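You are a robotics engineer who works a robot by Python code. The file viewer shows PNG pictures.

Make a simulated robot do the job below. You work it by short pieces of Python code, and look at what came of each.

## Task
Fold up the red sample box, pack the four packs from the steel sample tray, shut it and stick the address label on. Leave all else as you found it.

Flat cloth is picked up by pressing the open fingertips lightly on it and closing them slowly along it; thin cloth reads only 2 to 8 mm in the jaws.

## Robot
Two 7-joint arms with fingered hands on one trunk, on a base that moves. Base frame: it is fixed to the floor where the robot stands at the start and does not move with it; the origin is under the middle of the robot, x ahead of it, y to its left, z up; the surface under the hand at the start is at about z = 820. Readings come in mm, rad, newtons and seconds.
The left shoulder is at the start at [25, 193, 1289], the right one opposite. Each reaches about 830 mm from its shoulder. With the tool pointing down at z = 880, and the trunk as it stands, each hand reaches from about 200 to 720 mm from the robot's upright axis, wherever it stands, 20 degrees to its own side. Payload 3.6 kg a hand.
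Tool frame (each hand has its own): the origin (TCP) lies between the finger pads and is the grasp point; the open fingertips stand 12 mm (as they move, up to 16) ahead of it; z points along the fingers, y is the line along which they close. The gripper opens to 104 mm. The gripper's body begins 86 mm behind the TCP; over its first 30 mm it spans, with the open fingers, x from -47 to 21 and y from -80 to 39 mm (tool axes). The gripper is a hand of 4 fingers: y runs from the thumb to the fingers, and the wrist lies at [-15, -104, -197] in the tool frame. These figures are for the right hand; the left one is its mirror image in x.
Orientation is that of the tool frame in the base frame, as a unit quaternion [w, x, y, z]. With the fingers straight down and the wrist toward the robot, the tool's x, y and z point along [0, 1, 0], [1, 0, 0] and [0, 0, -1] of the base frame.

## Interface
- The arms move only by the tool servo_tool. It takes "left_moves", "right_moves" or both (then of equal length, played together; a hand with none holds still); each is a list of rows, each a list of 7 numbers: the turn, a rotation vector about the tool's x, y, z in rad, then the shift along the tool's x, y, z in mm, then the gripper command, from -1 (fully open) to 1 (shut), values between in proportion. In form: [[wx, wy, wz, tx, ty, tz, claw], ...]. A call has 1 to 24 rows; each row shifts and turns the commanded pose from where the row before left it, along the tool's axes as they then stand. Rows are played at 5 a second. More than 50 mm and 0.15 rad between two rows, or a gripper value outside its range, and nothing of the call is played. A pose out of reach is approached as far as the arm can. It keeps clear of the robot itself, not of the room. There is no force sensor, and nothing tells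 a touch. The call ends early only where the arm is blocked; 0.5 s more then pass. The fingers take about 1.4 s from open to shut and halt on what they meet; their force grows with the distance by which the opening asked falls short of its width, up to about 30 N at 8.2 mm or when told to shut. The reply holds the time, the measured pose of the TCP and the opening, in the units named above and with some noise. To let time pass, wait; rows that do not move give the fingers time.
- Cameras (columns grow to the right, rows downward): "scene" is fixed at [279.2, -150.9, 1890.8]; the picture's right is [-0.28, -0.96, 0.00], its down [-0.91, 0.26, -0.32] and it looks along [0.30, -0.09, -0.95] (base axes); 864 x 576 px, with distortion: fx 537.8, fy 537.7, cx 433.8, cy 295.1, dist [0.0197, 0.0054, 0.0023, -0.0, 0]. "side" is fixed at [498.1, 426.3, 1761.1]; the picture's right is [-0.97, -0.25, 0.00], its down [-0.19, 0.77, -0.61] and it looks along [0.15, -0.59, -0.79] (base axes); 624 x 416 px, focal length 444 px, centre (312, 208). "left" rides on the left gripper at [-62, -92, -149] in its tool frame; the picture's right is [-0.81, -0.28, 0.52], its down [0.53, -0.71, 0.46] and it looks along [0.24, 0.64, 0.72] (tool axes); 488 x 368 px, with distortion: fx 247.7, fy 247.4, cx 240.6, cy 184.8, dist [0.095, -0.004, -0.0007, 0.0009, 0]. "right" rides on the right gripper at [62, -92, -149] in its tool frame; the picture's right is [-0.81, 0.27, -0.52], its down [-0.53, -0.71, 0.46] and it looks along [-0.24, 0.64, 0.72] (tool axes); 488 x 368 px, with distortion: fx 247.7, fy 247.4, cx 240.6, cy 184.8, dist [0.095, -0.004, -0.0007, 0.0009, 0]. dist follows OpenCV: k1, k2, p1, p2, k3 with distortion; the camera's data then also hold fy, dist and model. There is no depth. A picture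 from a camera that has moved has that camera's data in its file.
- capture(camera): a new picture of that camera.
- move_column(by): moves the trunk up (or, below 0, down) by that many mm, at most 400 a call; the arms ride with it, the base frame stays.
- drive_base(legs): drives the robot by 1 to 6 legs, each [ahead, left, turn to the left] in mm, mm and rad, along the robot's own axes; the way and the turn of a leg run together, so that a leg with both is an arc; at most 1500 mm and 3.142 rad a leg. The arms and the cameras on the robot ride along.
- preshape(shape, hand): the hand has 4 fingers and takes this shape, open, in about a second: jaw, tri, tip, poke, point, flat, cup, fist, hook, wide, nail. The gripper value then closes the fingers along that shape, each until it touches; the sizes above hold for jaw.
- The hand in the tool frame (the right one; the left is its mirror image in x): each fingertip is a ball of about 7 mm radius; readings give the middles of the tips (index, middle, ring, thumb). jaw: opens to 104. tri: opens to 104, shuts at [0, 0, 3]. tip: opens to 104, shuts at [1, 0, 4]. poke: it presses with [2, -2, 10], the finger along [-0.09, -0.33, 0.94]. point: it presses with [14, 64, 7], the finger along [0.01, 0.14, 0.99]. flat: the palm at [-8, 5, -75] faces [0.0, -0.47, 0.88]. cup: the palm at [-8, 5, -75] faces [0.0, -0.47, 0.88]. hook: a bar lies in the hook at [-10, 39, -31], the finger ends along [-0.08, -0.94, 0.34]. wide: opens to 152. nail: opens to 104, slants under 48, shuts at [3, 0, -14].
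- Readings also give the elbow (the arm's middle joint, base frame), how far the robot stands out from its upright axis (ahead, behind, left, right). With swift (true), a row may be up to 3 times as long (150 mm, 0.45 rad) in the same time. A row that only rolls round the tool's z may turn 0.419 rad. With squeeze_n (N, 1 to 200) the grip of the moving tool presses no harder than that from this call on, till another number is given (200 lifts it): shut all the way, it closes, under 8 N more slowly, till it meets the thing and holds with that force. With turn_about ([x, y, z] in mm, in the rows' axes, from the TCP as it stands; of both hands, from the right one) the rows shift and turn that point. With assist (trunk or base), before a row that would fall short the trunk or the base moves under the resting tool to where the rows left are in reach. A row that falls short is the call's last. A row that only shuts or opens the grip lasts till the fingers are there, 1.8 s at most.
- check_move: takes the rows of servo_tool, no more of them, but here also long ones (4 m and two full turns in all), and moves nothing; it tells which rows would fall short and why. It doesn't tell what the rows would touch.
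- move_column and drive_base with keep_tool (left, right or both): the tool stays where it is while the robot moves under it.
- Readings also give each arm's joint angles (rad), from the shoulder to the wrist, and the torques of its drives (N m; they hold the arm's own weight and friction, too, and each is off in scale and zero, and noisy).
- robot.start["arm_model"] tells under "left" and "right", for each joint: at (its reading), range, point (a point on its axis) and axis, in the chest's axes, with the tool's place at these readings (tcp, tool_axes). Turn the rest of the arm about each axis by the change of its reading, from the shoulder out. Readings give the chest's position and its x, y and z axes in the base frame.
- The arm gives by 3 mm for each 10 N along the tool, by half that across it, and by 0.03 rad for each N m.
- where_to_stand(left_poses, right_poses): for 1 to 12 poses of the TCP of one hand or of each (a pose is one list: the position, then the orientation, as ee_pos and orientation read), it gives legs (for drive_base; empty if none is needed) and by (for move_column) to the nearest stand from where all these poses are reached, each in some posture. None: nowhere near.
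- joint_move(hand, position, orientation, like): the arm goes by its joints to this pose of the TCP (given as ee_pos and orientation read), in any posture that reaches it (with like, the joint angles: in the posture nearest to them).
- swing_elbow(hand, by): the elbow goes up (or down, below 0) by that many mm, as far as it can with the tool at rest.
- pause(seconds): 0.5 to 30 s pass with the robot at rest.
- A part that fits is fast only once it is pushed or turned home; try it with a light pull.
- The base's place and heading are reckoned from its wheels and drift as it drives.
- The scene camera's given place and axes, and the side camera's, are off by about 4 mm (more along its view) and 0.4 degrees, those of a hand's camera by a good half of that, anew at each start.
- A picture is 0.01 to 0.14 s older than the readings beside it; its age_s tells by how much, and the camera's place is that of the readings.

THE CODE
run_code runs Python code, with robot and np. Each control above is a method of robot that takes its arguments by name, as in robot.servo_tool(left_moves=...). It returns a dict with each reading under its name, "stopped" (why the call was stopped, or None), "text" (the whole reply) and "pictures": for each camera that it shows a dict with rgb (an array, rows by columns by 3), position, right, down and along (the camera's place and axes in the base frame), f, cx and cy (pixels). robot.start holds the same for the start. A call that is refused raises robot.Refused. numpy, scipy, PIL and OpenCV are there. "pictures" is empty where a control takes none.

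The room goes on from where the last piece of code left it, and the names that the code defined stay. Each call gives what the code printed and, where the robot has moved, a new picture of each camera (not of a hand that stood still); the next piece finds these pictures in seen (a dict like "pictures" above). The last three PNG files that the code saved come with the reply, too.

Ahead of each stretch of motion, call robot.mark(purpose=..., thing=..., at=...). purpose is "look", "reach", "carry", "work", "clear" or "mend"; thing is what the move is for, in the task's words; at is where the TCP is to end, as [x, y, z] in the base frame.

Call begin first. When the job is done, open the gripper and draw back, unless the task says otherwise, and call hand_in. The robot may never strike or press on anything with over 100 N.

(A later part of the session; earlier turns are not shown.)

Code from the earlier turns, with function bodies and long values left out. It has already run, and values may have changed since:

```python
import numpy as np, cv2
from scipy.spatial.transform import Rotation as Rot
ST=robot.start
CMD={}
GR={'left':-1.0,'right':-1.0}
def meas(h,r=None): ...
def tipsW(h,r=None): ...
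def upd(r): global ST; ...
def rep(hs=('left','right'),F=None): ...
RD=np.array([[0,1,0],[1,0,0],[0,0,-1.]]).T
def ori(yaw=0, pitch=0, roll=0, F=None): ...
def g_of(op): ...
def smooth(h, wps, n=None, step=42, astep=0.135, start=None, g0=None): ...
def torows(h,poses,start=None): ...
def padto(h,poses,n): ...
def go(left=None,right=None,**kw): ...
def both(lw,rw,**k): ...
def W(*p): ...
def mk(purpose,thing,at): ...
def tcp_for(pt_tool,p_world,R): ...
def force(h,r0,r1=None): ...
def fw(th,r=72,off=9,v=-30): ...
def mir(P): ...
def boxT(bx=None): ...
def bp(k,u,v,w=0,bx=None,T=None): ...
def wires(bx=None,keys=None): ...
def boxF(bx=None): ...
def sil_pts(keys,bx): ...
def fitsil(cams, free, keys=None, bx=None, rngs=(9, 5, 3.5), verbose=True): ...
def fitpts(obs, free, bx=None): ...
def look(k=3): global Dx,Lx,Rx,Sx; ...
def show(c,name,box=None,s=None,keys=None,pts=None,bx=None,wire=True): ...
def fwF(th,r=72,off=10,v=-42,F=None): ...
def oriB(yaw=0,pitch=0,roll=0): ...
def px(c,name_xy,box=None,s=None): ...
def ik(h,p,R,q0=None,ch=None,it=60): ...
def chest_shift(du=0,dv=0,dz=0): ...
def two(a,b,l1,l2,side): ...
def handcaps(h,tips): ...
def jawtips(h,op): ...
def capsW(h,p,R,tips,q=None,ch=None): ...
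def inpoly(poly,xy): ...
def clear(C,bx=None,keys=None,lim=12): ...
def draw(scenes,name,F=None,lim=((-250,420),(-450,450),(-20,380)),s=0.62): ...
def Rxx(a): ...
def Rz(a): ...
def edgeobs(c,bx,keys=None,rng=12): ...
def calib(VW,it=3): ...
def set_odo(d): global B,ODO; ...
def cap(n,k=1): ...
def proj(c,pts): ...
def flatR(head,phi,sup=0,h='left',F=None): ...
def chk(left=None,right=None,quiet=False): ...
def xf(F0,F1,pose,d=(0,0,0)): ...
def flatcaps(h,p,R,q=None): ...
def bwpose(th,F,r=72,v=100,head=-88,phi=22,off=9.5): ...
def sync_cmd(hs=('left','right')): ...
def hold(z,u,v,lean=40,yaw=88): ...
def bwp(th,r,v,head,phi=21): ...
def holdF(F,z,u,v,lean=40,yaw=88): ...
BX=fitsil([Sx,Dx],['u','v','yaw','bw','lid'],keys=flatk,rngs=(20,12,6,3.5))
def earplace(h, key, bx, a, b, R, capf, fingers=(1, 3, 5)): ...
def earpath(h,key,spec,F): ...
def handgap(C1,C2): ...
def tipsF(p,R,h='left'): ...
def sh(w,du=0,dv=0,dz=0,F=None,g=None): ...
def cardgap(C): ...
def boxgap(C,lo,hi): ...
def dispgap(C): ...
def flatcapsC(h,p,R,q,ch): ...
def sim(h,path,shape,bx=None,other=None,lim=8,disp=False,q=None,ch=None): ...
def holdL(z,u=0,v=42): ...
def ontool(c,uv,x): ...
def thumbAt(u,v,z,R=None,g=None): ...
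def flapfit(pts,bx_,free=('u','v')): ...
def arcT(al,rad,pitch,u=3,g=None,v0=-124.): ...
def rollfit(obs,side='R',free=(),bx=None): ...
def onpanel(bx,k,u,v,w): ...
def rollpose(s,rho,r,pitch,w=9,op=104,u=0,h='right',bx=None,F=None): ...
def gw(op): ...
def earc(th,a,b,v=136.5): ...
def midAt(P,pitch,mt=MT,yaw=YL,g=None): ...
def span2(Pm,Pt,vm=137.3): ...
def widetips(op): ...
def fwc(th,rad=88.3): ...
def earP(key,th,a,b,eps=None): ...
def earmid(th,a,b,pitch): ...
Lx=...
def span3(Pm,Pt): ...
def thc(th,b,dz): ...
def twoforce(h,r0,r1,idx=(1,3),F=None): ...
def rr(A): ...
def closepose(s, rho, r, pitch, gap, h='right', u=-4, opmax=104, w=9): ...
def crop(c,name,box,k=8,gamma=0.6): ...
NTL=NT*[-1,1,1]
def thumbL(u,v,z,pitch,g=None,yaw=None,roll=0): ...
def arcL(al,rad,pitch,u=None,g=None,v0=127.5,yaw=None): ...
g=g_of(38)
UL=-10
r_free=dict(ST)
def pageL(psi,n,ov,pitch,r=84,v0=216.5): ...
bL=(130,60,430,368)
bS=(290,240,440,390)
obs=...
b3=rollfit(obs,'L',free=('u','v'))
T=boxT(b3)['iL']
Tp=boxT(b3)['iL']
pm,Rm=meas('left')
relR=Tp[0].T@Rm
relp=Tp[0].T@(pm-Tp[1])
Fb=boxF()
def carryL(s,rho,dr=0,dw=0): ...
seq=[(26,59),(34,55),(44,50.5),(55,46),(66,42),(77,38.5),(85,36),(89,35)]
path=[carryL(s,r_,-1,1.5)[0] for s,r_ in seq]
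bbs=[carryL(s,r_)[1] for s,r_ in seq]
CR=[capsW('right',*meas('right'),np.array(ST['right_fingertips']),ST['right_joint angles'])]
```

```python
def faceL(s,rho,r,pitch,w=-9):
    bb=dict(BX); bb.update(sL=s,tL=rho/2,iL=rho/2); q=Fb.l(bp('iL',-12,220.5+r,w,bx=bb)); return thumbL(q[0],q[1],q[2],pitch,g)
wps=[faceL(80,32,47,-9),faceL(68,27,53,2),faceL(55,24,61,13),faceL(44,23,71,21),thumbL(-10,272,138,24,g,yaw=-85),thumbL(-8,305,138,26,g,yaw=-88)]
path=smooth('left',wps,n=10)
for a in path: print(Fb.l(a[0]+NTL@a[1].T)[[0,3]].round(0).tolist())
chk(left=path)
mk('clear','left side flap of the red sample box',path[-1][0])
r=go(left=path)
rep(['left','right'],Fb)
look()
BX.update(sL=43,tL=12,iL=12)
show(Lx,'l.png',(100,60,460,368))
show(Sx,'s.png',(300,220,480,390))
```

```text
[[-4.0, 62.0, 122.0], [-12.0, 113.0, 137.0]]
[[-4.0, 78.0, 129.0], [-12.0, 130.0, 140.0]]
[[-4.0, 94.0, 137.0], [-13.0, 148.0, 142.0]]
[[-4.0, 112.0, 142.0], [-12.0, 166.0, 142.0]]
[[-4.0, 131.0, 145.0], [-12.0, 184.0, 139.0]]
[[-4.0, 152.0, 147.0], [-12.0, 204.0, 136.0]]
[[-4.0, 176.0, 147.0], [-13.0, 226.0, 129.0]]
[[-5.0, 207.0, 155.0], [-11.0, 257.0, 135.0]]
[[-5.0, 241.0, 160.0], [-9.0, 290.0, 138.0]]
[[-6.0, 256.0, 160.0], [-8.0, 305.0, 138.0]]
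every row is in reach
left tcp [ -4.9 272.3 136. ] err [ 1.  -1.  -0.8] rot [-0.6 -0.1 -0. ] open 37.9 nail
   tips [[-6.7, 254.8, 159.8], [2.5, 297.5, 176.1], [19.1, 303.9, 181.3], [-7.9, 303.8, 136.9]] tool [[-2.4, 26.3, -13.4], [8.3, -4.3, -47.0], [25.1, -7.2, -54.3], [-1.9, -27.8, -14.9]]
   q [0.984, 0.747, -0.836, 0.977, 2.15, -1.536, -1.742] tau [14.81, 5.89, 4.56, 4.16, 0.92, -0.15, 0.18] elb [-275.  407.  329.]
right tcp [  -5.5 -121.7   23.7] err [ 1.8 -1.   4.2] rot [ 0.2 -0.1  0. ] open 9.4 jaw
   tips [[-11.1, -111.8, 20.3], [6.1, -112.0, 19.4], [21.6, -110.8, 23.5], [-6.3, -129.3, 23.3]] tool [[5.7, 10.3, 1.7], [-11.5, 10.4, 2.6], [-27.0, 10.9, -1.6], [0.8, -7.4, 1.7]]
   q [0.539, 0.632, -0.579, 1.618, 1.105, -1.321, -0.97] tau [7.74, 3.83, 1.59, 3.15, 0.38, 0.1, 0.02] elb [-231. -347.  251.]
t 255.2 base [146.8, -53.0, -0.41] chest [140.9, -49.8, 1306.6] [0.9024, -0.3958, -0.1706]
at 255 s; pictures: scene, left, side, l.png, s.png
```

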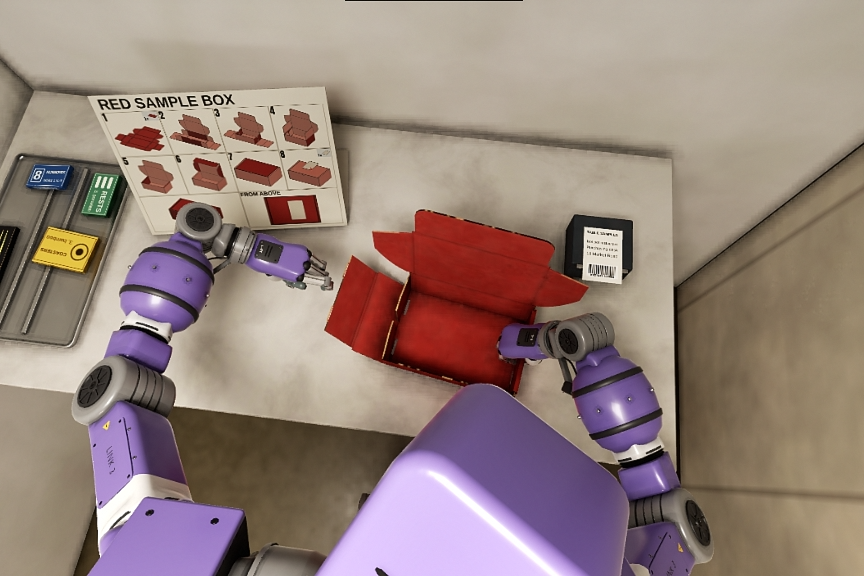

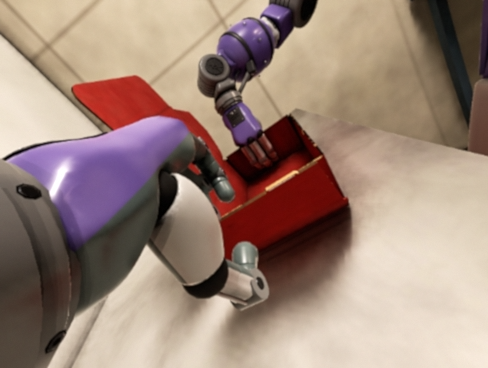

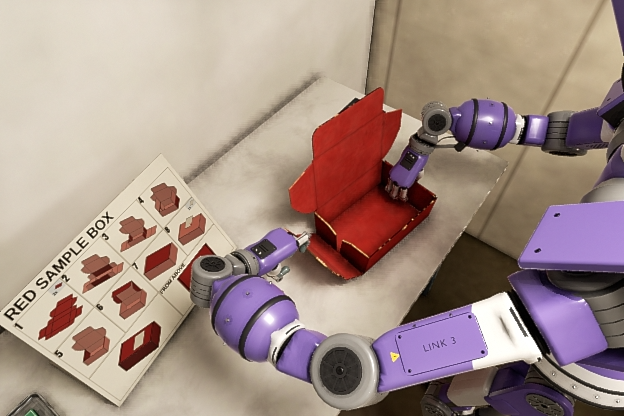

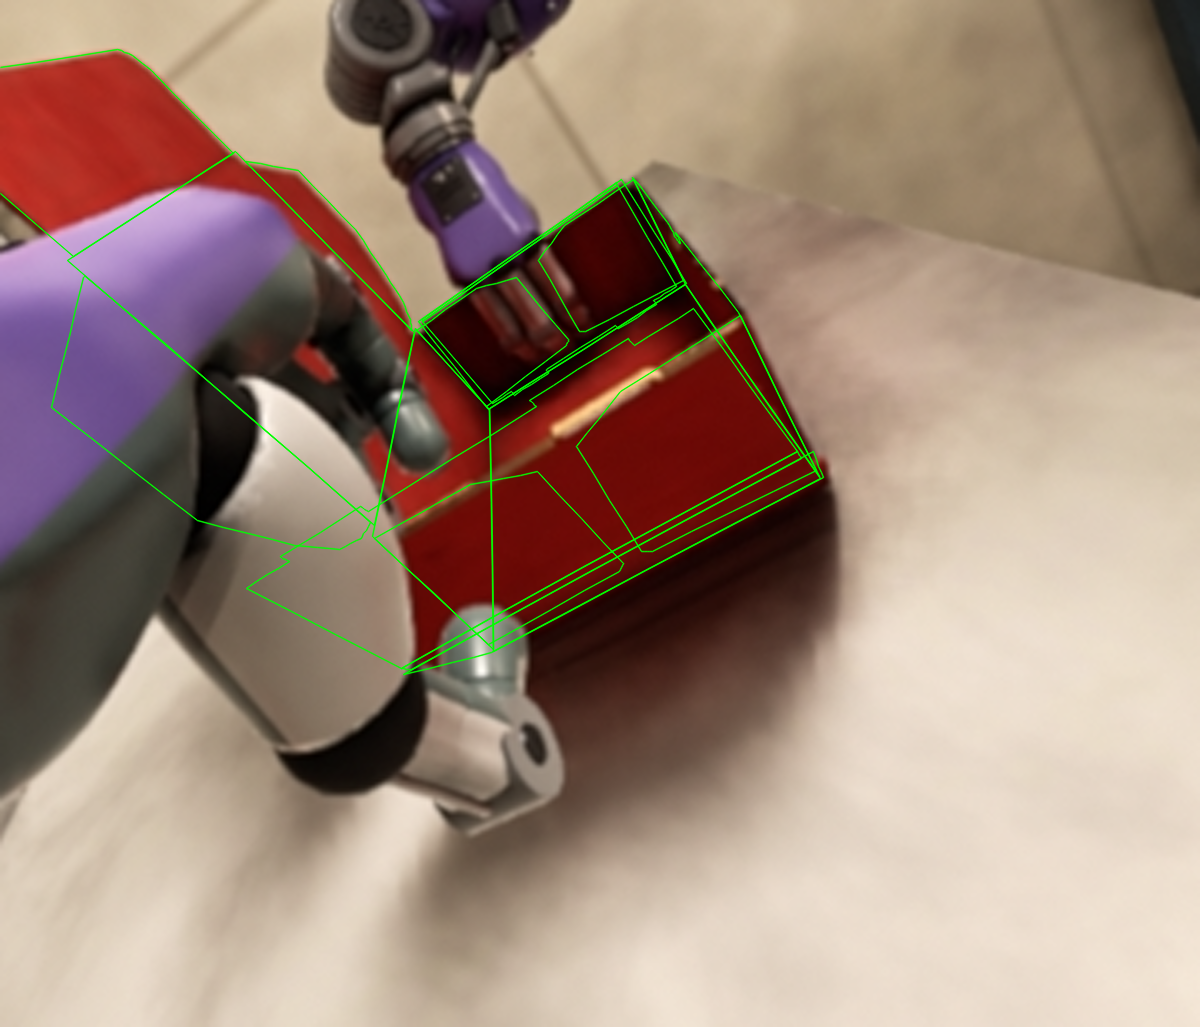

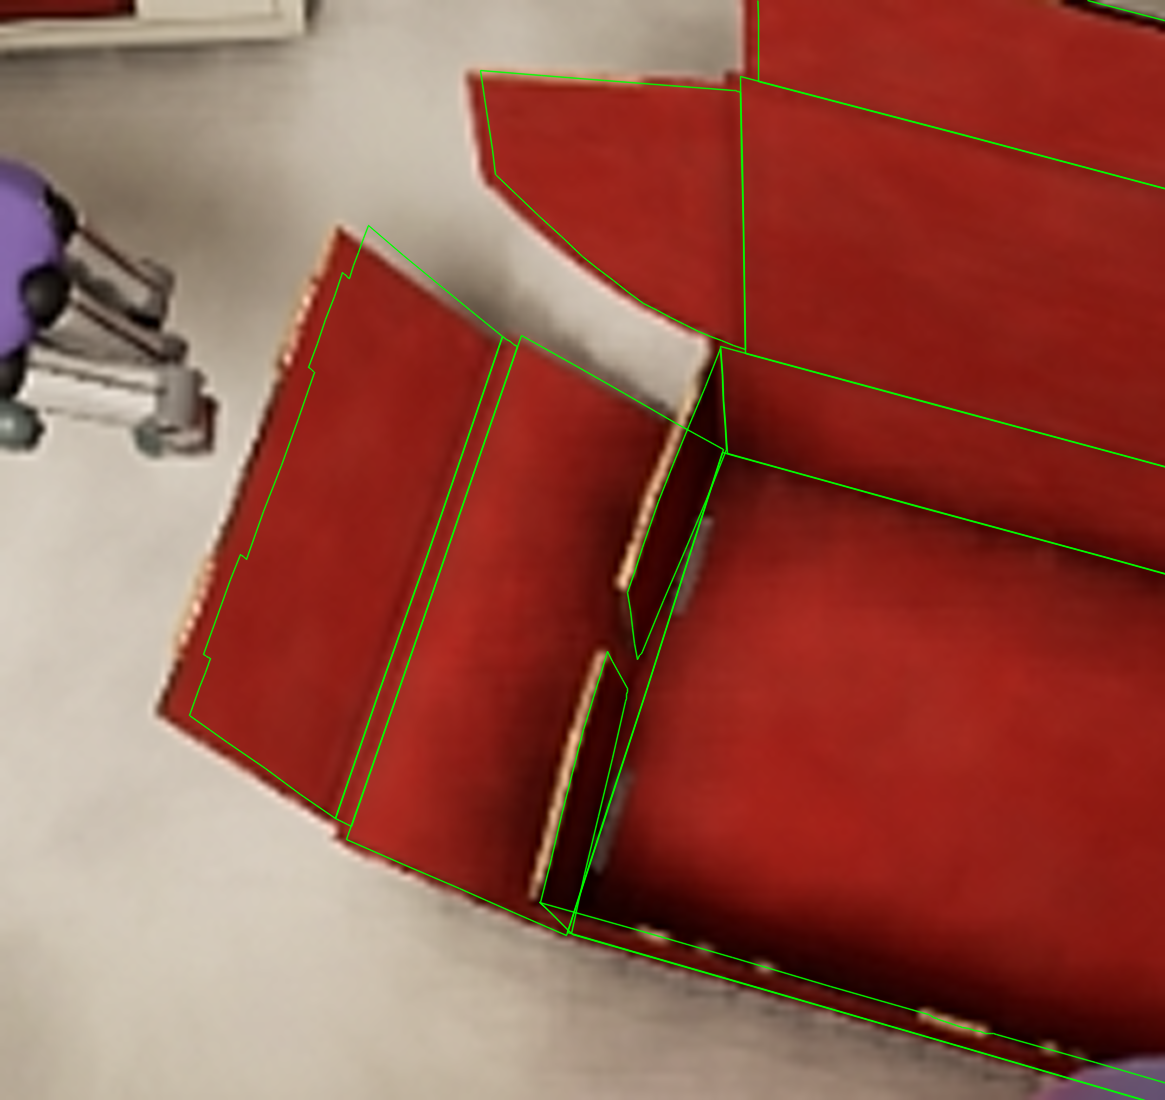

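```python
bL=(100,60,460,368); bS=(300,220,480,390)
obs=[(Lx,'sL',(-83,213.5),px(Lx,(828,462),bL)),(Lx,'iL',(-76,301.5),px(Lx,(738,323),bL)),(Lx,'iL',(-29,305),px(Lx,(553,430),bL)),(Lx,'iL',(-59,305),px(Lx,(648,373),bL)),(Sx,'iL',(76,301.5),px(Sx,(338,228),bS)),(Sx,'iL',(-76,301.5),px(Sx,(157,713),bS)),(Sx,'sL',(-83,213.5),px(Sx,(333,835),bS))]
b2=fitsil([Sx,Dx],['u','v','yaw','bw'],['base','bw','lid','tuck','dL','dR','fw'],BX)
b3=rollfit(obs,'L',bx=b2)
BX.update({k:b3[k] for k in ('u','v','yaw','bw','sL','tL','iL')}); Fb=boxF()
def rollL(s,rho,r,pitch,w=9,op=104,u=-5,yaw=-90):
    bb=dict(BX); bb.update(sL=s,tL=rho/2,iL=rho/2)
    R=ori(yaw,pitch,0,Fb); t=jawtips('left',op); ft=(t[0]+t[1])/2
    return (tcp_for(ft,bp('iL',u,220.5+r,-w,bx=bb),R),R,g_of(op)),bb
s0=BX['sL']; rho0=2*BX['tL']
for yaw in (-90,-82,-75):
    a,bb=rollL(s0,rho0,68,27,w=27,yaw=yaw); q,e=ik('left',a[0],a[1]); print(yaw,Fb.l(a[0]).round(0),np.round(q,2),round(e,1)); chk(left=[a])
print(robot.start['arm_model']['left']['range'])
```

```text
{'u': (76.0, 0.4), 'v': (-60.1, 0.5), 'yaw': (-8.6, 0.1), 'bw': (85.6, 0.1)} n [119, 116] rms 0.78
{'sL': np.float64(40.9), 'rho': np.float64(21.8)} [ 0.3 -0.1 -4.4  3.4 -0.5 -0.2  2.1 -2.2 -1.5  0.2 -0.8  0.7 -0.7  1.2]
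-90 [ -8. 306.  88.] [ 1.09  0.58 -0.89  0.44  2.09 -1.73 -2.07] 0.0
every row is in reach
-82 [-15. 305.  88.] [ 0.91  0.74 -0.81  0.82  2.17 -1.51 -1.88] 0.0
every row is in reach
-75 [-21. 304.  88.] [ 0.78  0.84 -0.76  1.02  2.22 -1.34 -1.79] 0.0
every row is in reach
[[-1.15192, 2.96706], [-0.40143, 2.56563], [-2.56563, 2.56563], [0.03491, 2.51327], [-2.86234, 2.86234], [-2.00713, 2.00713], [-3.00197, 3.00197]]
at 255 s; pictures: scene, side
```

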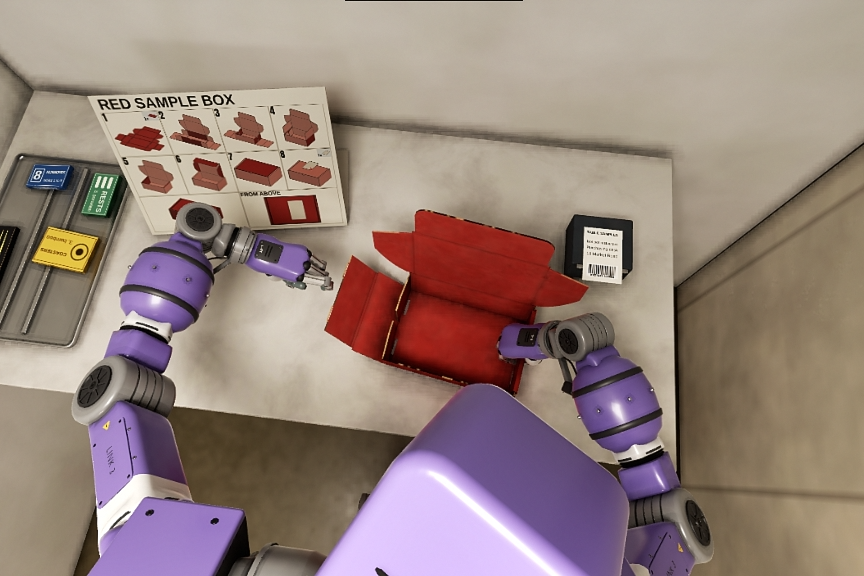

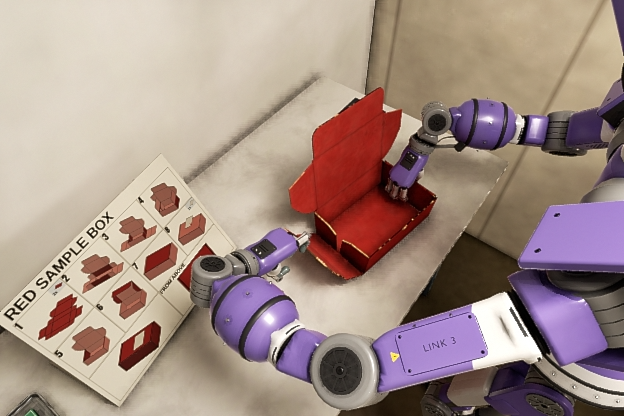

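```python
a,bb=rollL(s0,rho0,68,27,w=27,yaw=-82); pre=(a[0],a[1],-0.2)
path=smooth('left',[pre],n=4)
C=sim('left',[(a[0],a[1],-1)],'jaw',bx=BX); print(cardgap(C[0]))
mk('reach','left side flap of the red sample box',pre[0])
r=go(left=path)
r=upd(robot.preshape(shape='jaw',hand='left')); GR['left']=-1
rep(['left'],Fb); r_free=dict(ST)
T=boxT()['iL']; print(((tipsW('left')-T[1])@T[0]).round(1))
def closeL(s,rho,r,pitch,gap,u=-5,w=9):
    from scipy.optimize import brentq
    def f(op):
        (p,R,g_),bb=rollL(s,rho,r,pitch,w=w,op=op,u=u); T=boxT(bb)['sL']
        return -((p+R@jawtips('left',op)[3]-T[1])@T[0])[2]-8.5-gap
    op=104 if f(104)<0 else (0 if f(0)>0 else brentq(f,0,104))
    return rollL(s,rho,r,pitch,w=w,op=op,u=u)
seq=[rollL(s0,rho0,68,27,w=14,yaw=-82),rollL(45,24,68,25.5,yaw=-83),rollL(53,28,68,23,yaw=-84.5),rollL(62,32,68,20,yaw=-86),rollL(72,36,68,17,yaw=-88),rollL(82,41,68,14,yaw=-90),rollL(89,49,68,11),rollL(90.5,66,68,8),rollL(90.5,84,67,5.5),rollL(90.5,98,66.5,3.5)]
seq2=[closeL(90.5,110,66,2,14),closeL(90.5,122,65.5,0,9),closeL(90.5,133,65,-2,5),closeL(90.5,143,64.5,-4,3),closeL(90.5,151,64,-6,2),closeL(90.5,157,64,-8,1.5)]
CR=[capsW('right',*meas('right'),np.array(ST['right_fingertips']),ST['right_joint angles'])]
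for a,bb in seq+seq2: print(Fb.l(a[0]).round(0),round(52*(1-a[2])),end=' | ')
print()
C=sim('left',[a for a,b in seq+seq2],'jaw',bx=[b for a,b in seq+seq2],other=CR,lim=3)
chk(left=[a for a,b in seq+seq2])
```

```text
0 [[3.0, 253.0, 111.0], [-22.0, 357.0, 59.0]] ik 0 q4 0.82 {}  
(179, 'wrist')
left tcp [-14.6 307.3  86.4] err [ 0.4  2.1 -1.4] rot [ 0.  -0.2 -0.2] open 92.1 jaw
   tips [[-13.3, 253.2, 110.6], [3.4, 260.1, 107.3], [19.8, 263.6, 109.9], [-21.6, 358.5, 57.8]] tool [[-6.0, 58.9, 2.8], [11.5, 53.3, 3.8], [28.2, 53.4, 1.0], [-0.1, -59.0, 2.0]]
   q [0.904, 0.738, -0.791, 0.808, 2.159, -1.522, -1.887] tau [13.76, 6.87, 4.97, 3.59, 1.03, -0.47, 0.07] elb [-281.  402.  313.]
t 257.4 base [146.8, -53.0, -0.41] chest [140.9, -49.7, 1306.6] [0.9024, -0.3958, -0.1705]
[[ -13.3  288.4  -28.6]
 [   3.4  288.5  -36.2]
 [  19.8  292.4  -38.1]
 [ -21.6  289.5 -146.3]]
[-15. 294.  94.] 104 | [-14. 279. 106.] 104 | [-13. 257. 123.] 104 | [-11. 230. 136.] 104 | [-10. 199. 144.] 104 | [ -7. 167. 145.] 104 | [ -8. 140. 138.] 104 | [ -7. 123. 124.] 104 | [ -8. 115. 106.] 104 | [ -7. 113.  91.] 104 | [ -8. 102.  79.] 78 | [ -7. 102.  67.] 69 | [ -8. 103.  57.] 59 | [ -8. 106.  49.] 49 | [ -8. 109.  44.] 42 | [ -8. 111.  40.] 36 | 
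0 [[3.0, 241.0, 117.0], [-22.0, 346.0, 65.0]] ik 0 q4 0.91 {} (285, 'upper', 'upper') 
1 [[3.0, 226.0, 128.0], [-21.0, 332.0, 79.0]] ik 0 q4 1.03 {'iL/i2': -1, 'iL/m2': 0, 'iL/r2': 2} (285, 'upper', 'upper') 
2 [[3.0, 202.0, 142.0], [-18.0, 311.0, 97.0]] ik 0 q4 1.17 {'iL/i2': -1, 'iL/m2': 0, 'iL/r2': 2} (267, 'i2', 'p') 
3 [[3.0, 174.0, 152.0], [-15.0, 285.0, 113.0]] ik 0 q4 1.29 {'iL/i2': -1, 'iL/m2': 0, 'iL/r2': 2} (241, 'i2', 'p') 
4 [[3.0, 142.0, 157.0], [-11.0, 256.0, 124.0]] ik 0 q4 1.38 {'iL/i2': 0, 'iL/m2': -1, 'iL/r2': 2} (211, 'i2', 'p') 
5 [[4.0, 108.0, 155.0], [-7.0, 224.0, 128.0]] ik 0 q4 1.44 {'iL/i2': 0, 'iL/m2': -1, 'iL/r2': 1} (179, 'm2', 'p') 
6 [[3.0, 82.0, 146.0], [-8.0, 199.0, 125.0]] ik 0 q4 1.49 {'iL/i2': 0, 'iL/m2': -1, 'iL/r2': 2} (150, 'm2', 'p') 
7 [[3.0, 64.0, 128.0], [-8.0, 182.0, 114.0]] ik 0 q4 1.5 {'iL/i2': 0, 'iL/m2': -1, 'iL/r2': 3} (130, 'm2', 'p') 
8 [[3.0, 56.0, 108.0], [-8.0, 175.0, 98.0]] ik 0 q4 1.48 {'iL/i2': 0, 'iL/m2': -1} (119, 'r2', 'p') 
9 [[4.0, 54.0, 91.0], [-7.0, 173.0, 85.0]] ik 0 q4 1.46 {'iL/i2': 0, 'iL/m2': -1} (117, 'm2', 'm1') 
10 [[3.0, 56.0, 76.0], [-8.0, 149.0, 75.0]] ik 0 q4 1.45 {'iL/i2': 0, 'iL/m2': -1} (106, 'm1', 'p') 
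11 [[4.0, 61.0, 63.0], [-8.0, 144.0, 65.0]] ik 0 q4 1.43 {'iL/i2': 0, 'iL/m2': -1} (105, 'm1', 'p') 
12 [[3.0, 67.0, 52.0], [-8.0, 141.0, 56.0]] ik 0 q4 1.41 {'efL/t2': 0, 'iL/i2': 0, 'iL/m2': -1, 'iL/r2': 3} (107, 'm1', 'm1') 
13 [[3.0, 75.0, 43.0], [-8.0, 139.0, 49.0]] ik 0 q4 1.4 {'efL/t2': -2, 'sL/t2': 2, 'iL/i2': 0, 'iL/m2': -1, 'iL/r2': 3} (110, 'm1', 'm1') 
14 [[3.0, 82.0, 37.0], [-8.0, 138.0, 44.0]] ik 0 q4 1.4 {'efL/t2': -3, 'sL/t2': 1, 'iL/i2': 0, 'iL/m2': -1, 'iL/r2': 2} (114, 'm1', 'm1') 
15 [[3.0, 87.0, 33.0], [-8.0, 137.0, 41.0]] ik 0 q4 1.4 {'efL/t1': 3, 'efL/t2': -4, 'sL/t0': 1, 'sL/t1': 3, 'sL/t2': 0, 'tL/t0': 1, 'tL/t1': 3, 'iL/i2': 0, 'iL/m2': -1, 'iL/r2': 2} (117, 'm1', 'm1') 
every row is in reach
at 258 s; pictures: scene, left, side
```

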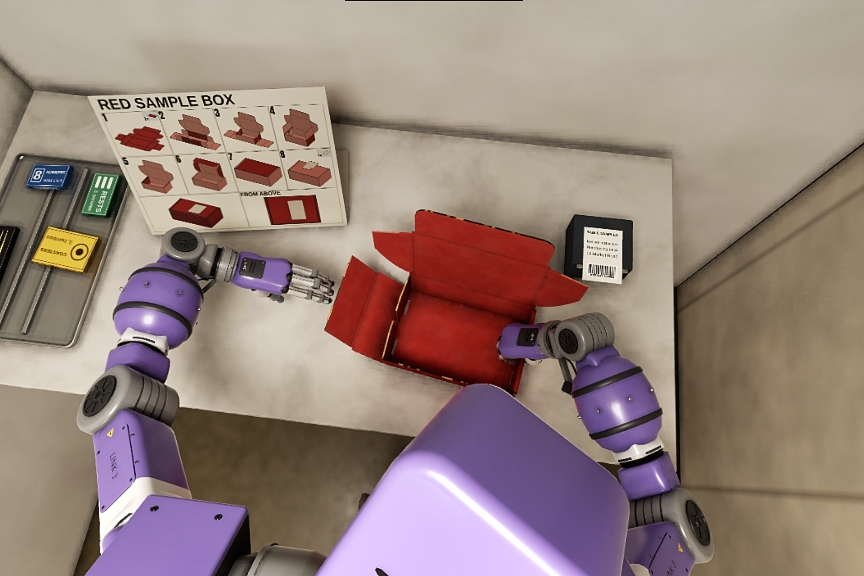

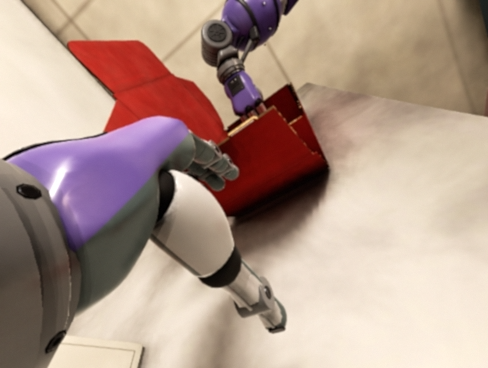

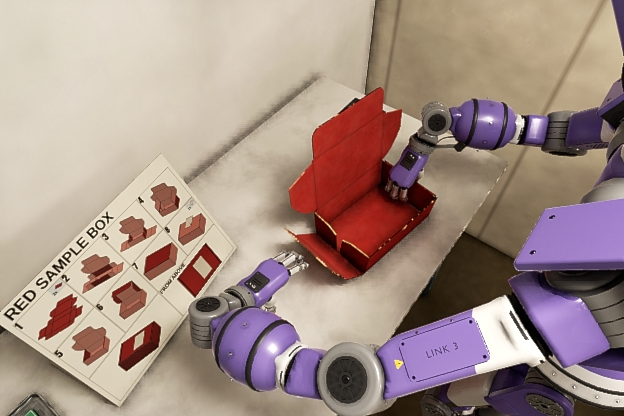

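```python
path=[a for a,b in seq]
mk('work','left inner wall of the red sample box',path[-1][0])
r=go(left=path)
rep(['left','right'],Fb); print(force('left',r_free))
look()
BX.update(sL=90,tL=49,iL=49)
show(Lx,'l.png',(100,60,460,368))
show(Sx,'s.png',(330,220,480,390))
```

```text
left tcp [ -7.4 113.3  90.9] err [ 0.1 -0.1 -0.1] rot [-0.4 -0.   0. ] open 101.0 jaw
   tips [[-14.5, 54.7, 93.1], [3.2, 51.5, 92.5], [20.3, 54.0, 95.5], [-7.4, 172.6, 85.1]] tool [[-7.1, 58.6, 1.8], [10.6, 61.8, 2.6], [27.7, 59.5, -0.5], [0.0, -59.5, 1.7]]
   q [1.026, 0.611, -1.121, 1.461, 1.648, -1.14, -1.145] tau [14.35, 1.9, 5.53, 3.17, 0.42, 0.1, 0.1] elb [-243.  371.  318.]
right tcp [  -5.3 -125.3   23.6] err [ 1.8 -0.8  4.1] rot [ 0.1 -0.3  0. ] open 9.4 jaw
   tips [[-10.9, -115.4, 20.1], [6.3, -115.6, 19.3], [23.5, -114.8, 24.0], [-6.2, -132.9, 23.2]] tool [[5.7, 10.3, 1.7], [-11.5, 10.4, 2.6], [-28.7, 10.6, -2.1], [0.8, -7.4, 1.7]]
   q [0.539, 0.63, -0.579, 1.613, 1.105, -1.321, -0.972] tau [7.61, 4.23, 1.84, 2.95, 0.43, 0.11, 0.03] elb [-232. -349.  251.]
t 260.2 base [146.8, -53.0, -0.41] chest [140.4, -49.4, 1307.1] [0.9027, -0.396, -0.1682]
[-3.   3.9  4.5]
at 260 s; pictures: scene, left, side, l.png, s.png
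```

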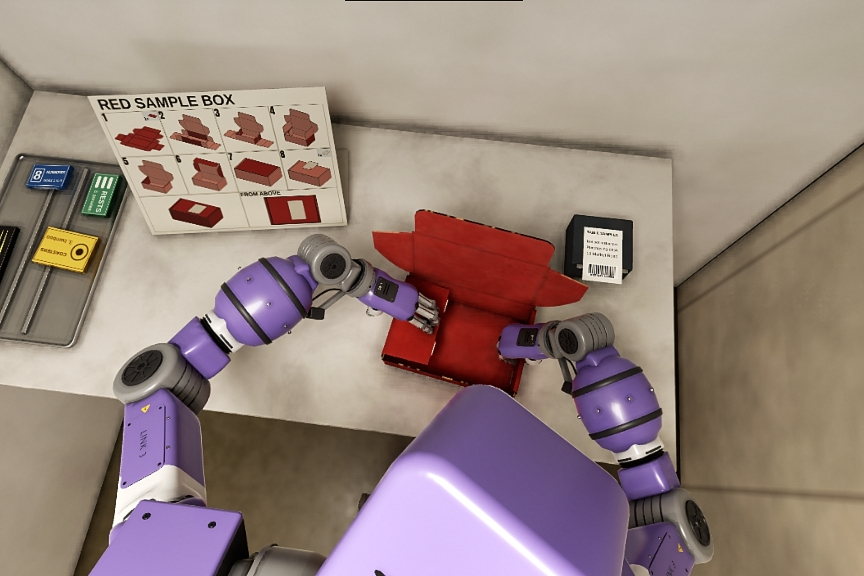

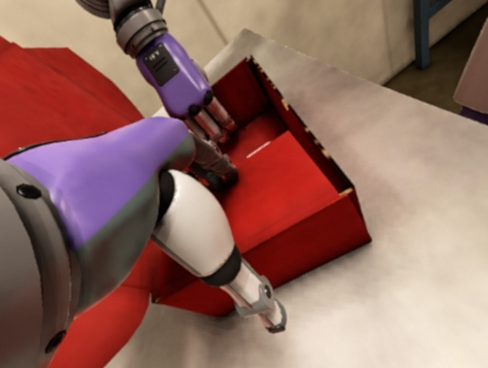

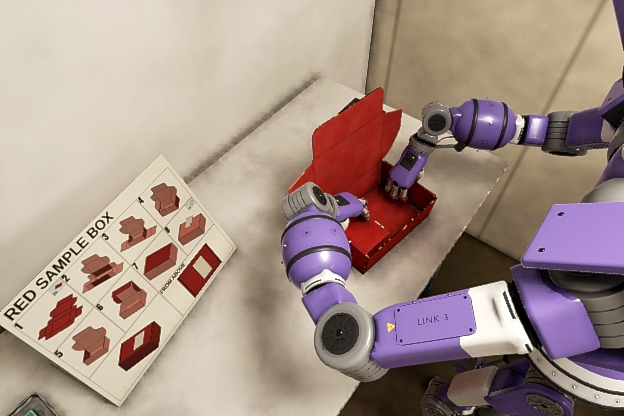

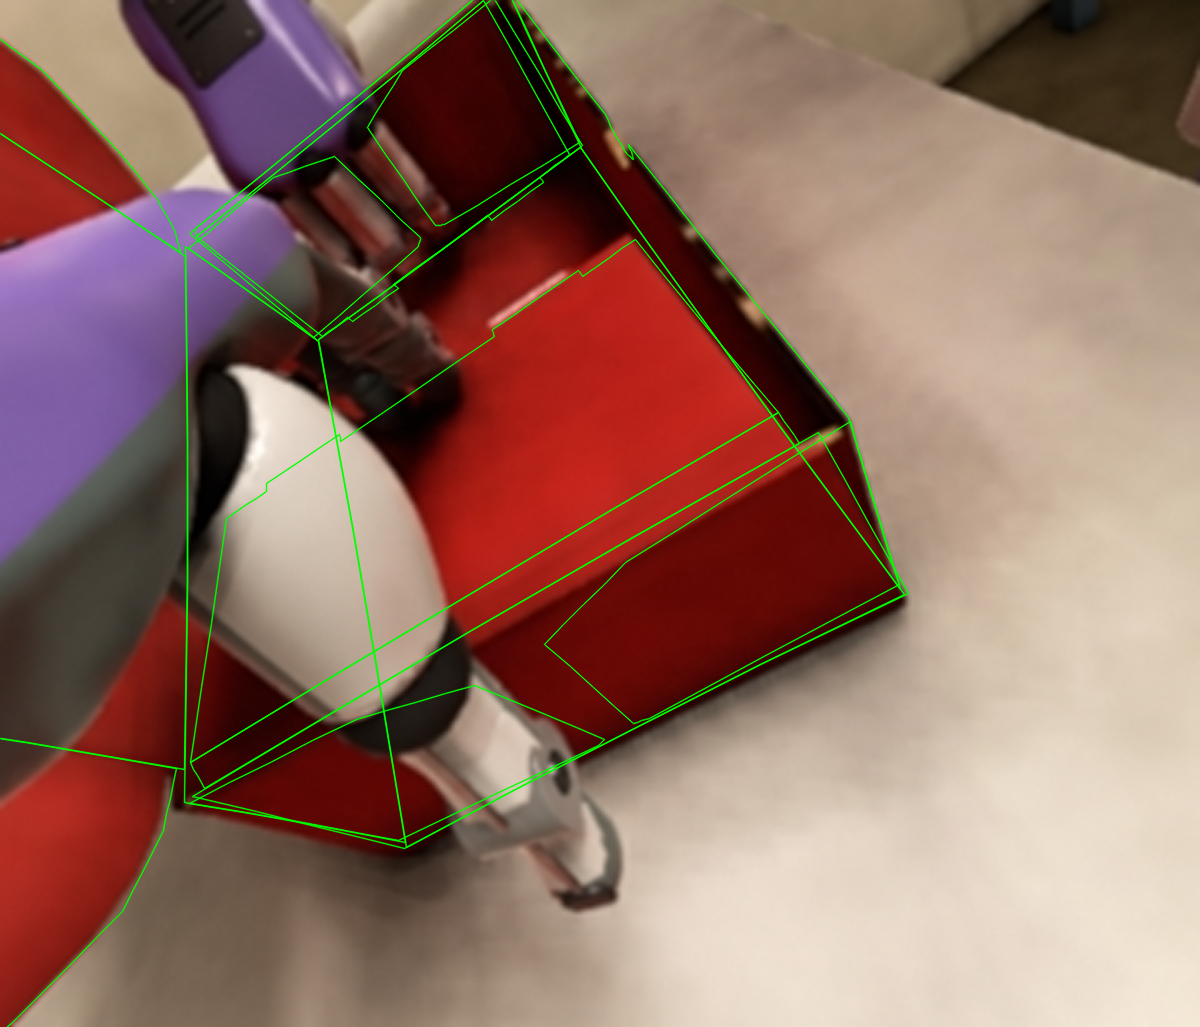

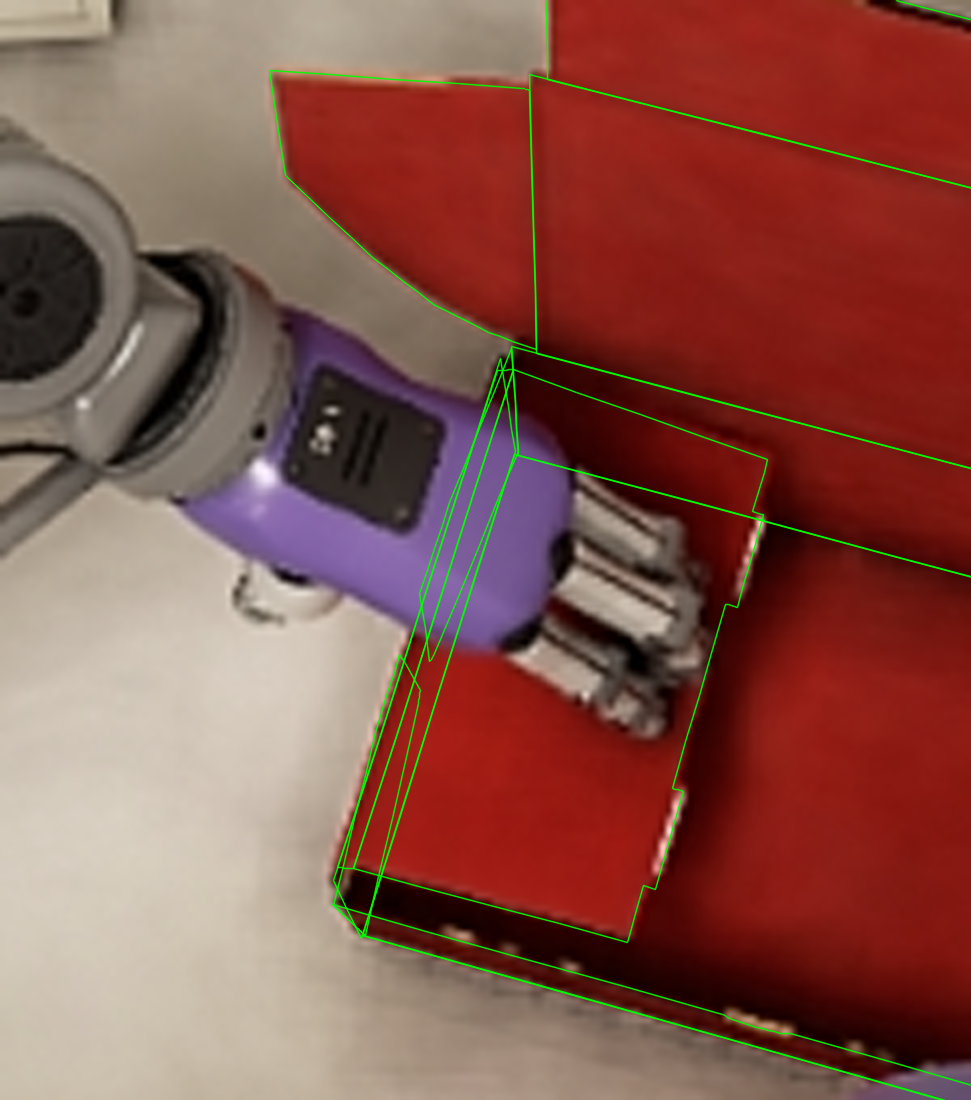

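```python
seq2=[rollL(90.5,103,66.5,2.8,op=91),closeL(90.5,111,66.3,1.8,14),closeL(90.5,122,66,0,9),closeL(90.5,133,66,-2,5),closeL(90.5,143,66,-4,3),closeL(90.5,151,66,-6,2),closeL(90.5,158,66.5,-8,1.5),closeL(90.5,164,67,-9,0.5)]
path=[a for a,b in seq2]
pz=Fb.l(path[-1][0]); R=ori(-90,-9,0,Fb)
path+=[(Fb.w([pz[0],118.5,pz[2]-1.5]),R,g_of(14)),(Fb.w([pz[0],122,pz[2]-2]),R,1),(Fb.w([pz[0],123.5,pz[2]-2]),R,1)]
path+=[path[-1]]*5
for a in path: print(Fb.l(a[0]).round(1),round(52*(1-a[2])),end=' | ')
mk('work','left inner wall of the red sample box',path[-1][0])
r=go(left=path,squeeze_n=60)
rep(['left','right'],Fb); print(force('left',r_free))
look()
BX.update(sL=90,tL=90,iL=90)
show(Lx,'l.png',(170,60,420,300))
crop(Sx,'s.png',(370,260,470,380),9)
crop(Rx,'r.png',(220,0,440,140),5,0.5)
```

```text
[ -7.5 107.1  86. ] 91 | [ -7.5 102.3  77.7] 78 | [ -7.5 101.8  66.6] 69 | [ -7.5 102.8  56.3] 59 | [ -7.5 105.4  47.9] 50 | [ -7.5 108.3  42.2] 43 | [ -7.5 111.2  37.4] 36 | [ -7.5 113.7  33.4] 29 | [ -7.5 118.5  31.9] 14 | [ -7.5 122.   31.4] 0 | [ -7.5 123.5  31.4] 0 | [ -7.5 123.5  31.4] 0 | [ -7.5 123.5  31.4] 0 | [ -7.5 123.5  31.4] 0 | [ -7.5 123.5  31.4] 0 | [ -7.5 123.5  31.4] 0 | left tcp [ -9.4 123.6  34.1] err [-1.9  0.1  2.7] rot [-0.1 -0.1 -0.1] open 28.9 jaw
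   tips [[-15.3, 101.2, 27.4], [1.9, 101.3, 26.4], [17.1, 95.2, 29.9], [-10.3, 141.1, 34.1]] tool [[-5.8, 23.2, 3.2], [11.4, 23.2, 4.2], [26.6, 28.7, -0.2], [-0.9, -17.3, 2.7]]
   q [1.052, 0.532, -1.267, 1.375, 1.442, -1.108, -1.052] tau [14.8, 3.52, 5.18, 3.16, -0.18, -0.38, 0.11] elb [-230.  348.  308.]
right tcp [  -5.7 -123.3   24.2] err [1.5 1.2 4.7] rot [ 0.5 -0.3  0. ] open 9.0 jaw
   tips [[-11.6, -113.2, 19.2], [6.0, -113.6, 20.0], [23.1, -112.8, 24.7], [-6.2, -130.9, 24.3]] tool [[6.1, 10.7, 3.3], [-11.5, 10.4, 2.6], [-28.7, 10.6, -2.1], [0.4, -7.5, 1.2]]
   q [0.539, 0.628, -0.581, 1.614, 1.107, -1.319, -0.972] tau [8.03, 6.11, 2.97, 2.11, -0.35, -0.23, -0.03] elb [-234. -349.  249.]
t 263.9 base [146.8, -53.0, -0.41] chest [140.5, -49.6, 1307.0] [0.9027, -0.3959, -0.1687]
[-3.3 -0.5  3.4]
at 264 s; pictures: scene, left, side, l.png, s.png, r.png
```

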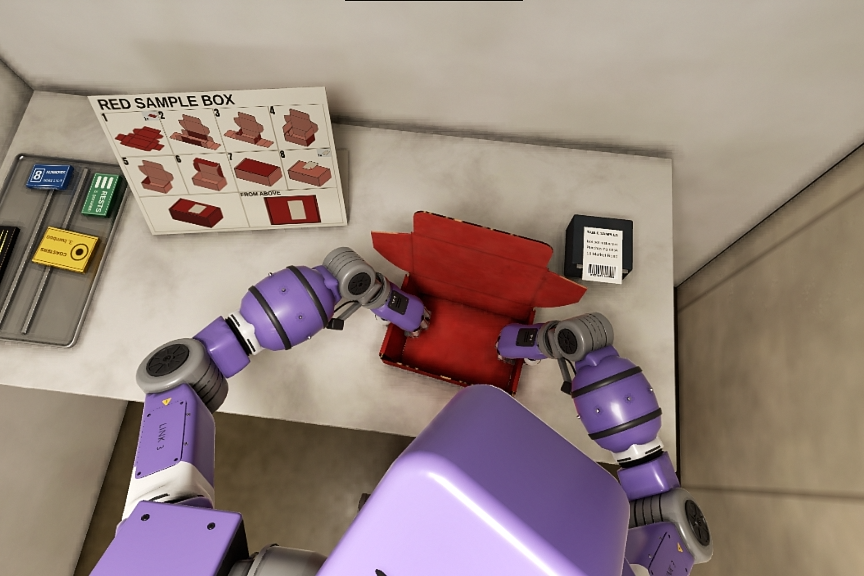

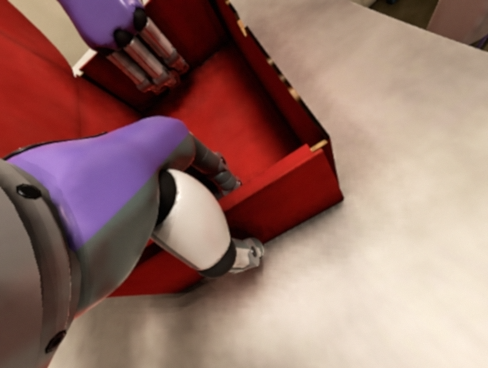

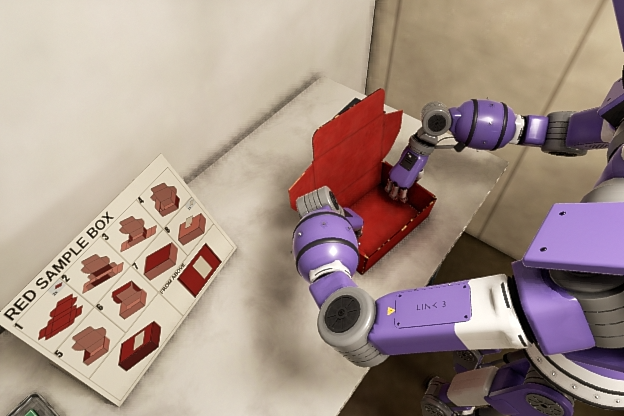

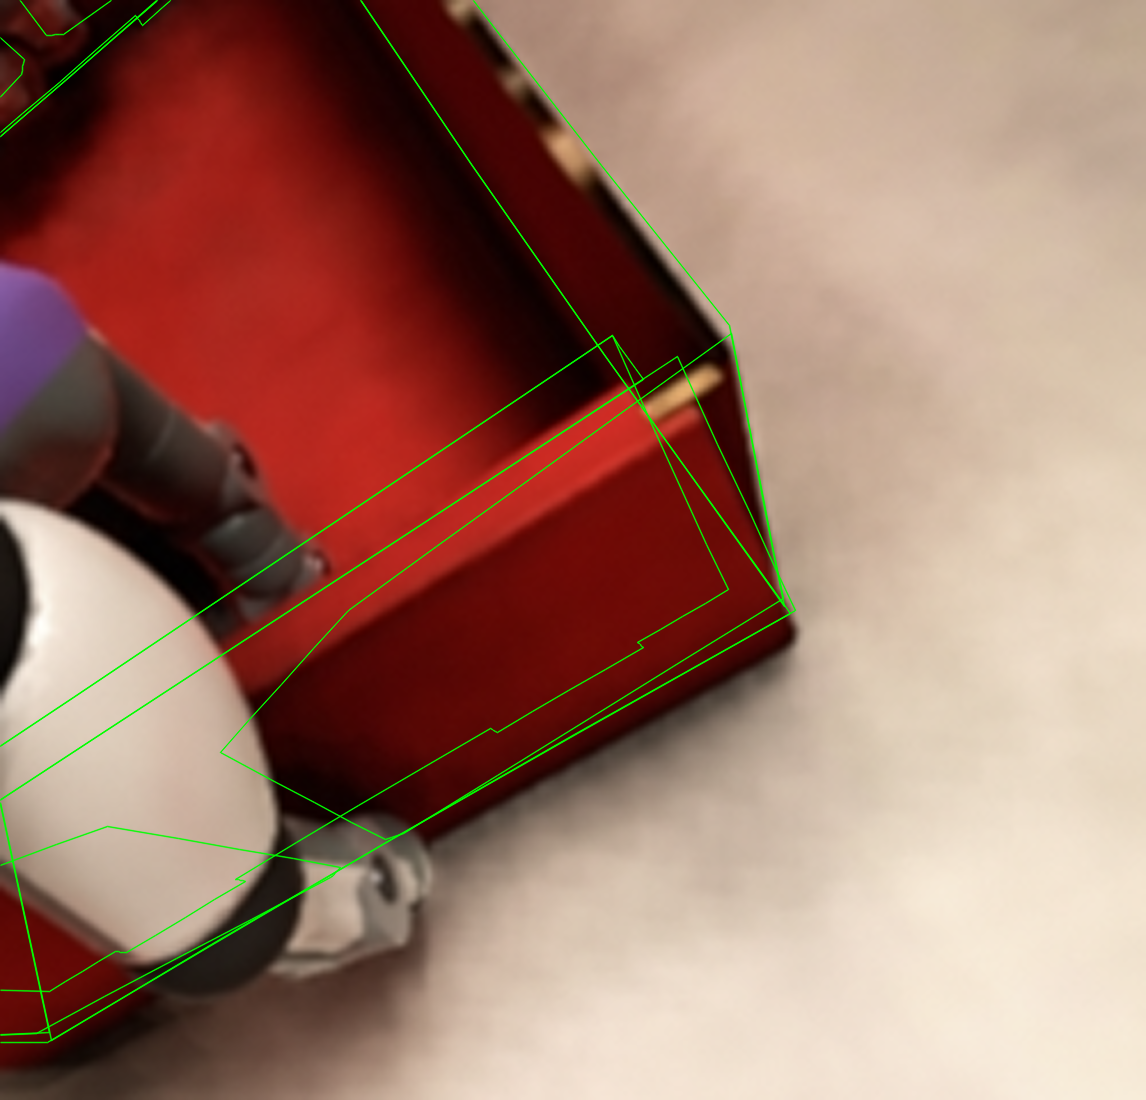

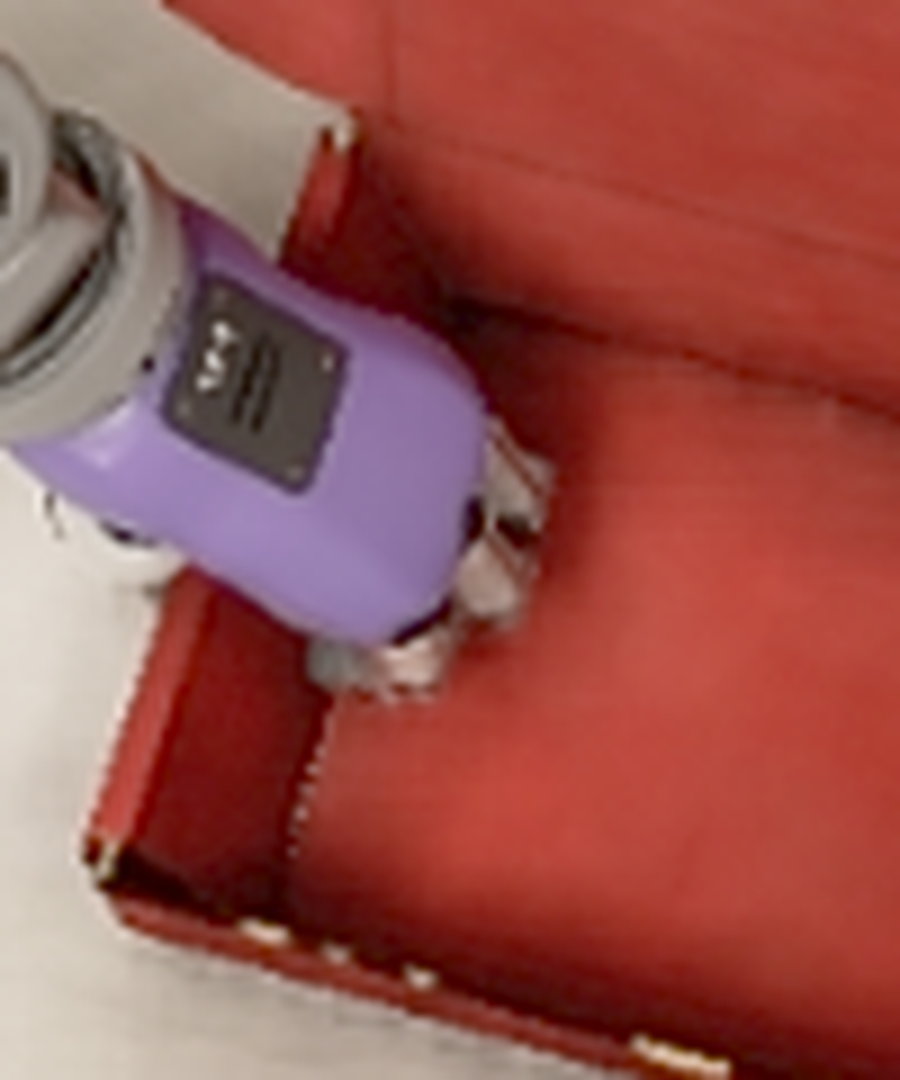

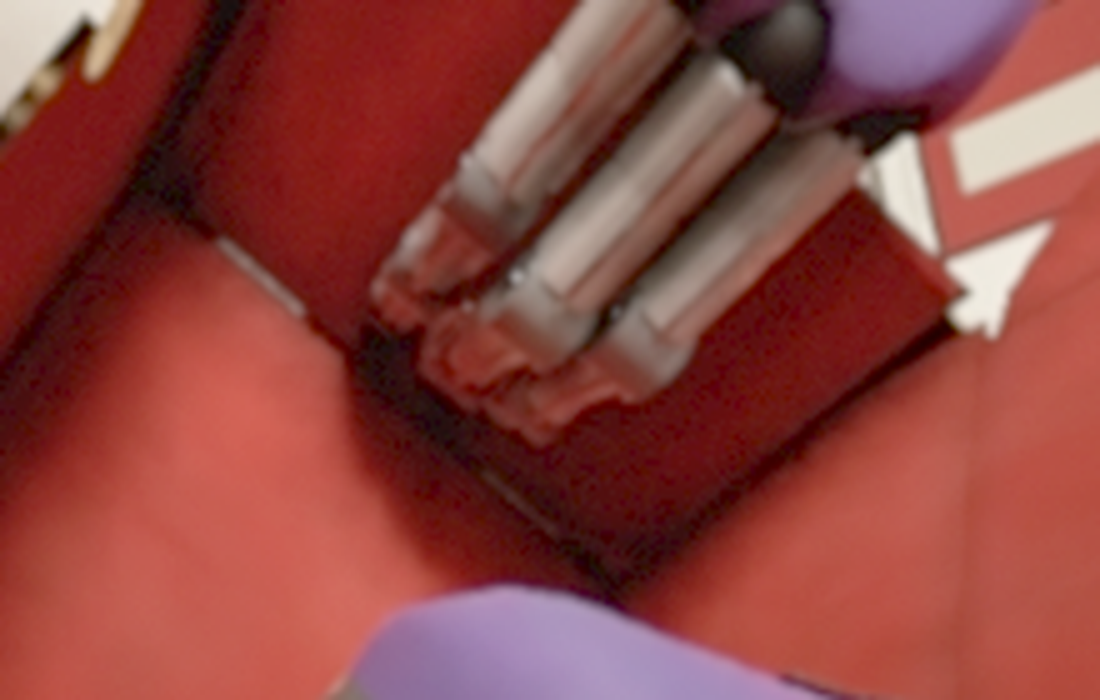

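```python
r=upd(robot.servo_tool(left_moves=[[0,0,0,0,0,0,1]]*6,squeeze_n=50))
print(r['text'].split('\n')[0],r['stopped'])
rep(['left','right'],Fb); print(force('left',r_free))
look()
crop(Sx,'s.png',(370,260,470,380),9)
crop(Rx,'r.png',(220,0,440,140),5,0.5)
```

```text
time: 265.7 None
left tcp [ -9.4 123.4  34.1] err [-1.9 -0.1  2.7] rot [-0.1 -0.1 -0.1] open 27.8 jaw
   tips [[-15.2, 102.3, 26.9], [2.0, 101.1, 26.4], [17.7, 99.6, 29.8], [-10.3, 140.9, 34.1]] tool [[-5.8, 21.9, 3.9], [11.4, 23.2, 4.2], [27.1, 24.1, 0.6], [-0.9, -17.3, 2.7]]
   q [1.052, 0.532, -1.267, 1.375, 1.442, -1.108, -1.052] tau [14.97, 3.91, 5.1, 2.48, -0.27, -0.31, 0.09] elb [-230.  348.  308.]
right tcp [  -5.2 -123.2   24.3] err [1.9 1.2 4.8] rot [ 0.5 -0.3  0. ] open 9.0 jaw
   tips [[-12.4, -112.6, 19.5], [4.7, -112.5, 18.6], [23.6, -112.8, 24.8], [-5.7, -130.8, 24.4]] tool [[7.3, 11.2, 3.0], [-9.8, 11.6, 3.9], [-28.7, 10.6, -2.1], [0.4, -7.5, 1.2]]
   q [0.539, 0.628, -0.581, 1.614, 1.105, -1.319, -0.972] tau [7.56, 6.05, 2.28, 2.04, -0.23, -0.5, 0.05] elb [-234. -349.  249.]
t 265.7 base [146.8, -53.0, -0.41] chest [140.6, -49.7, 1307.0] [0.9027, -0.3959, -0.1688]
[-3.8 -0.7  3.8]
at 266 s; pictures: scene, side, s.png, r.png
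```

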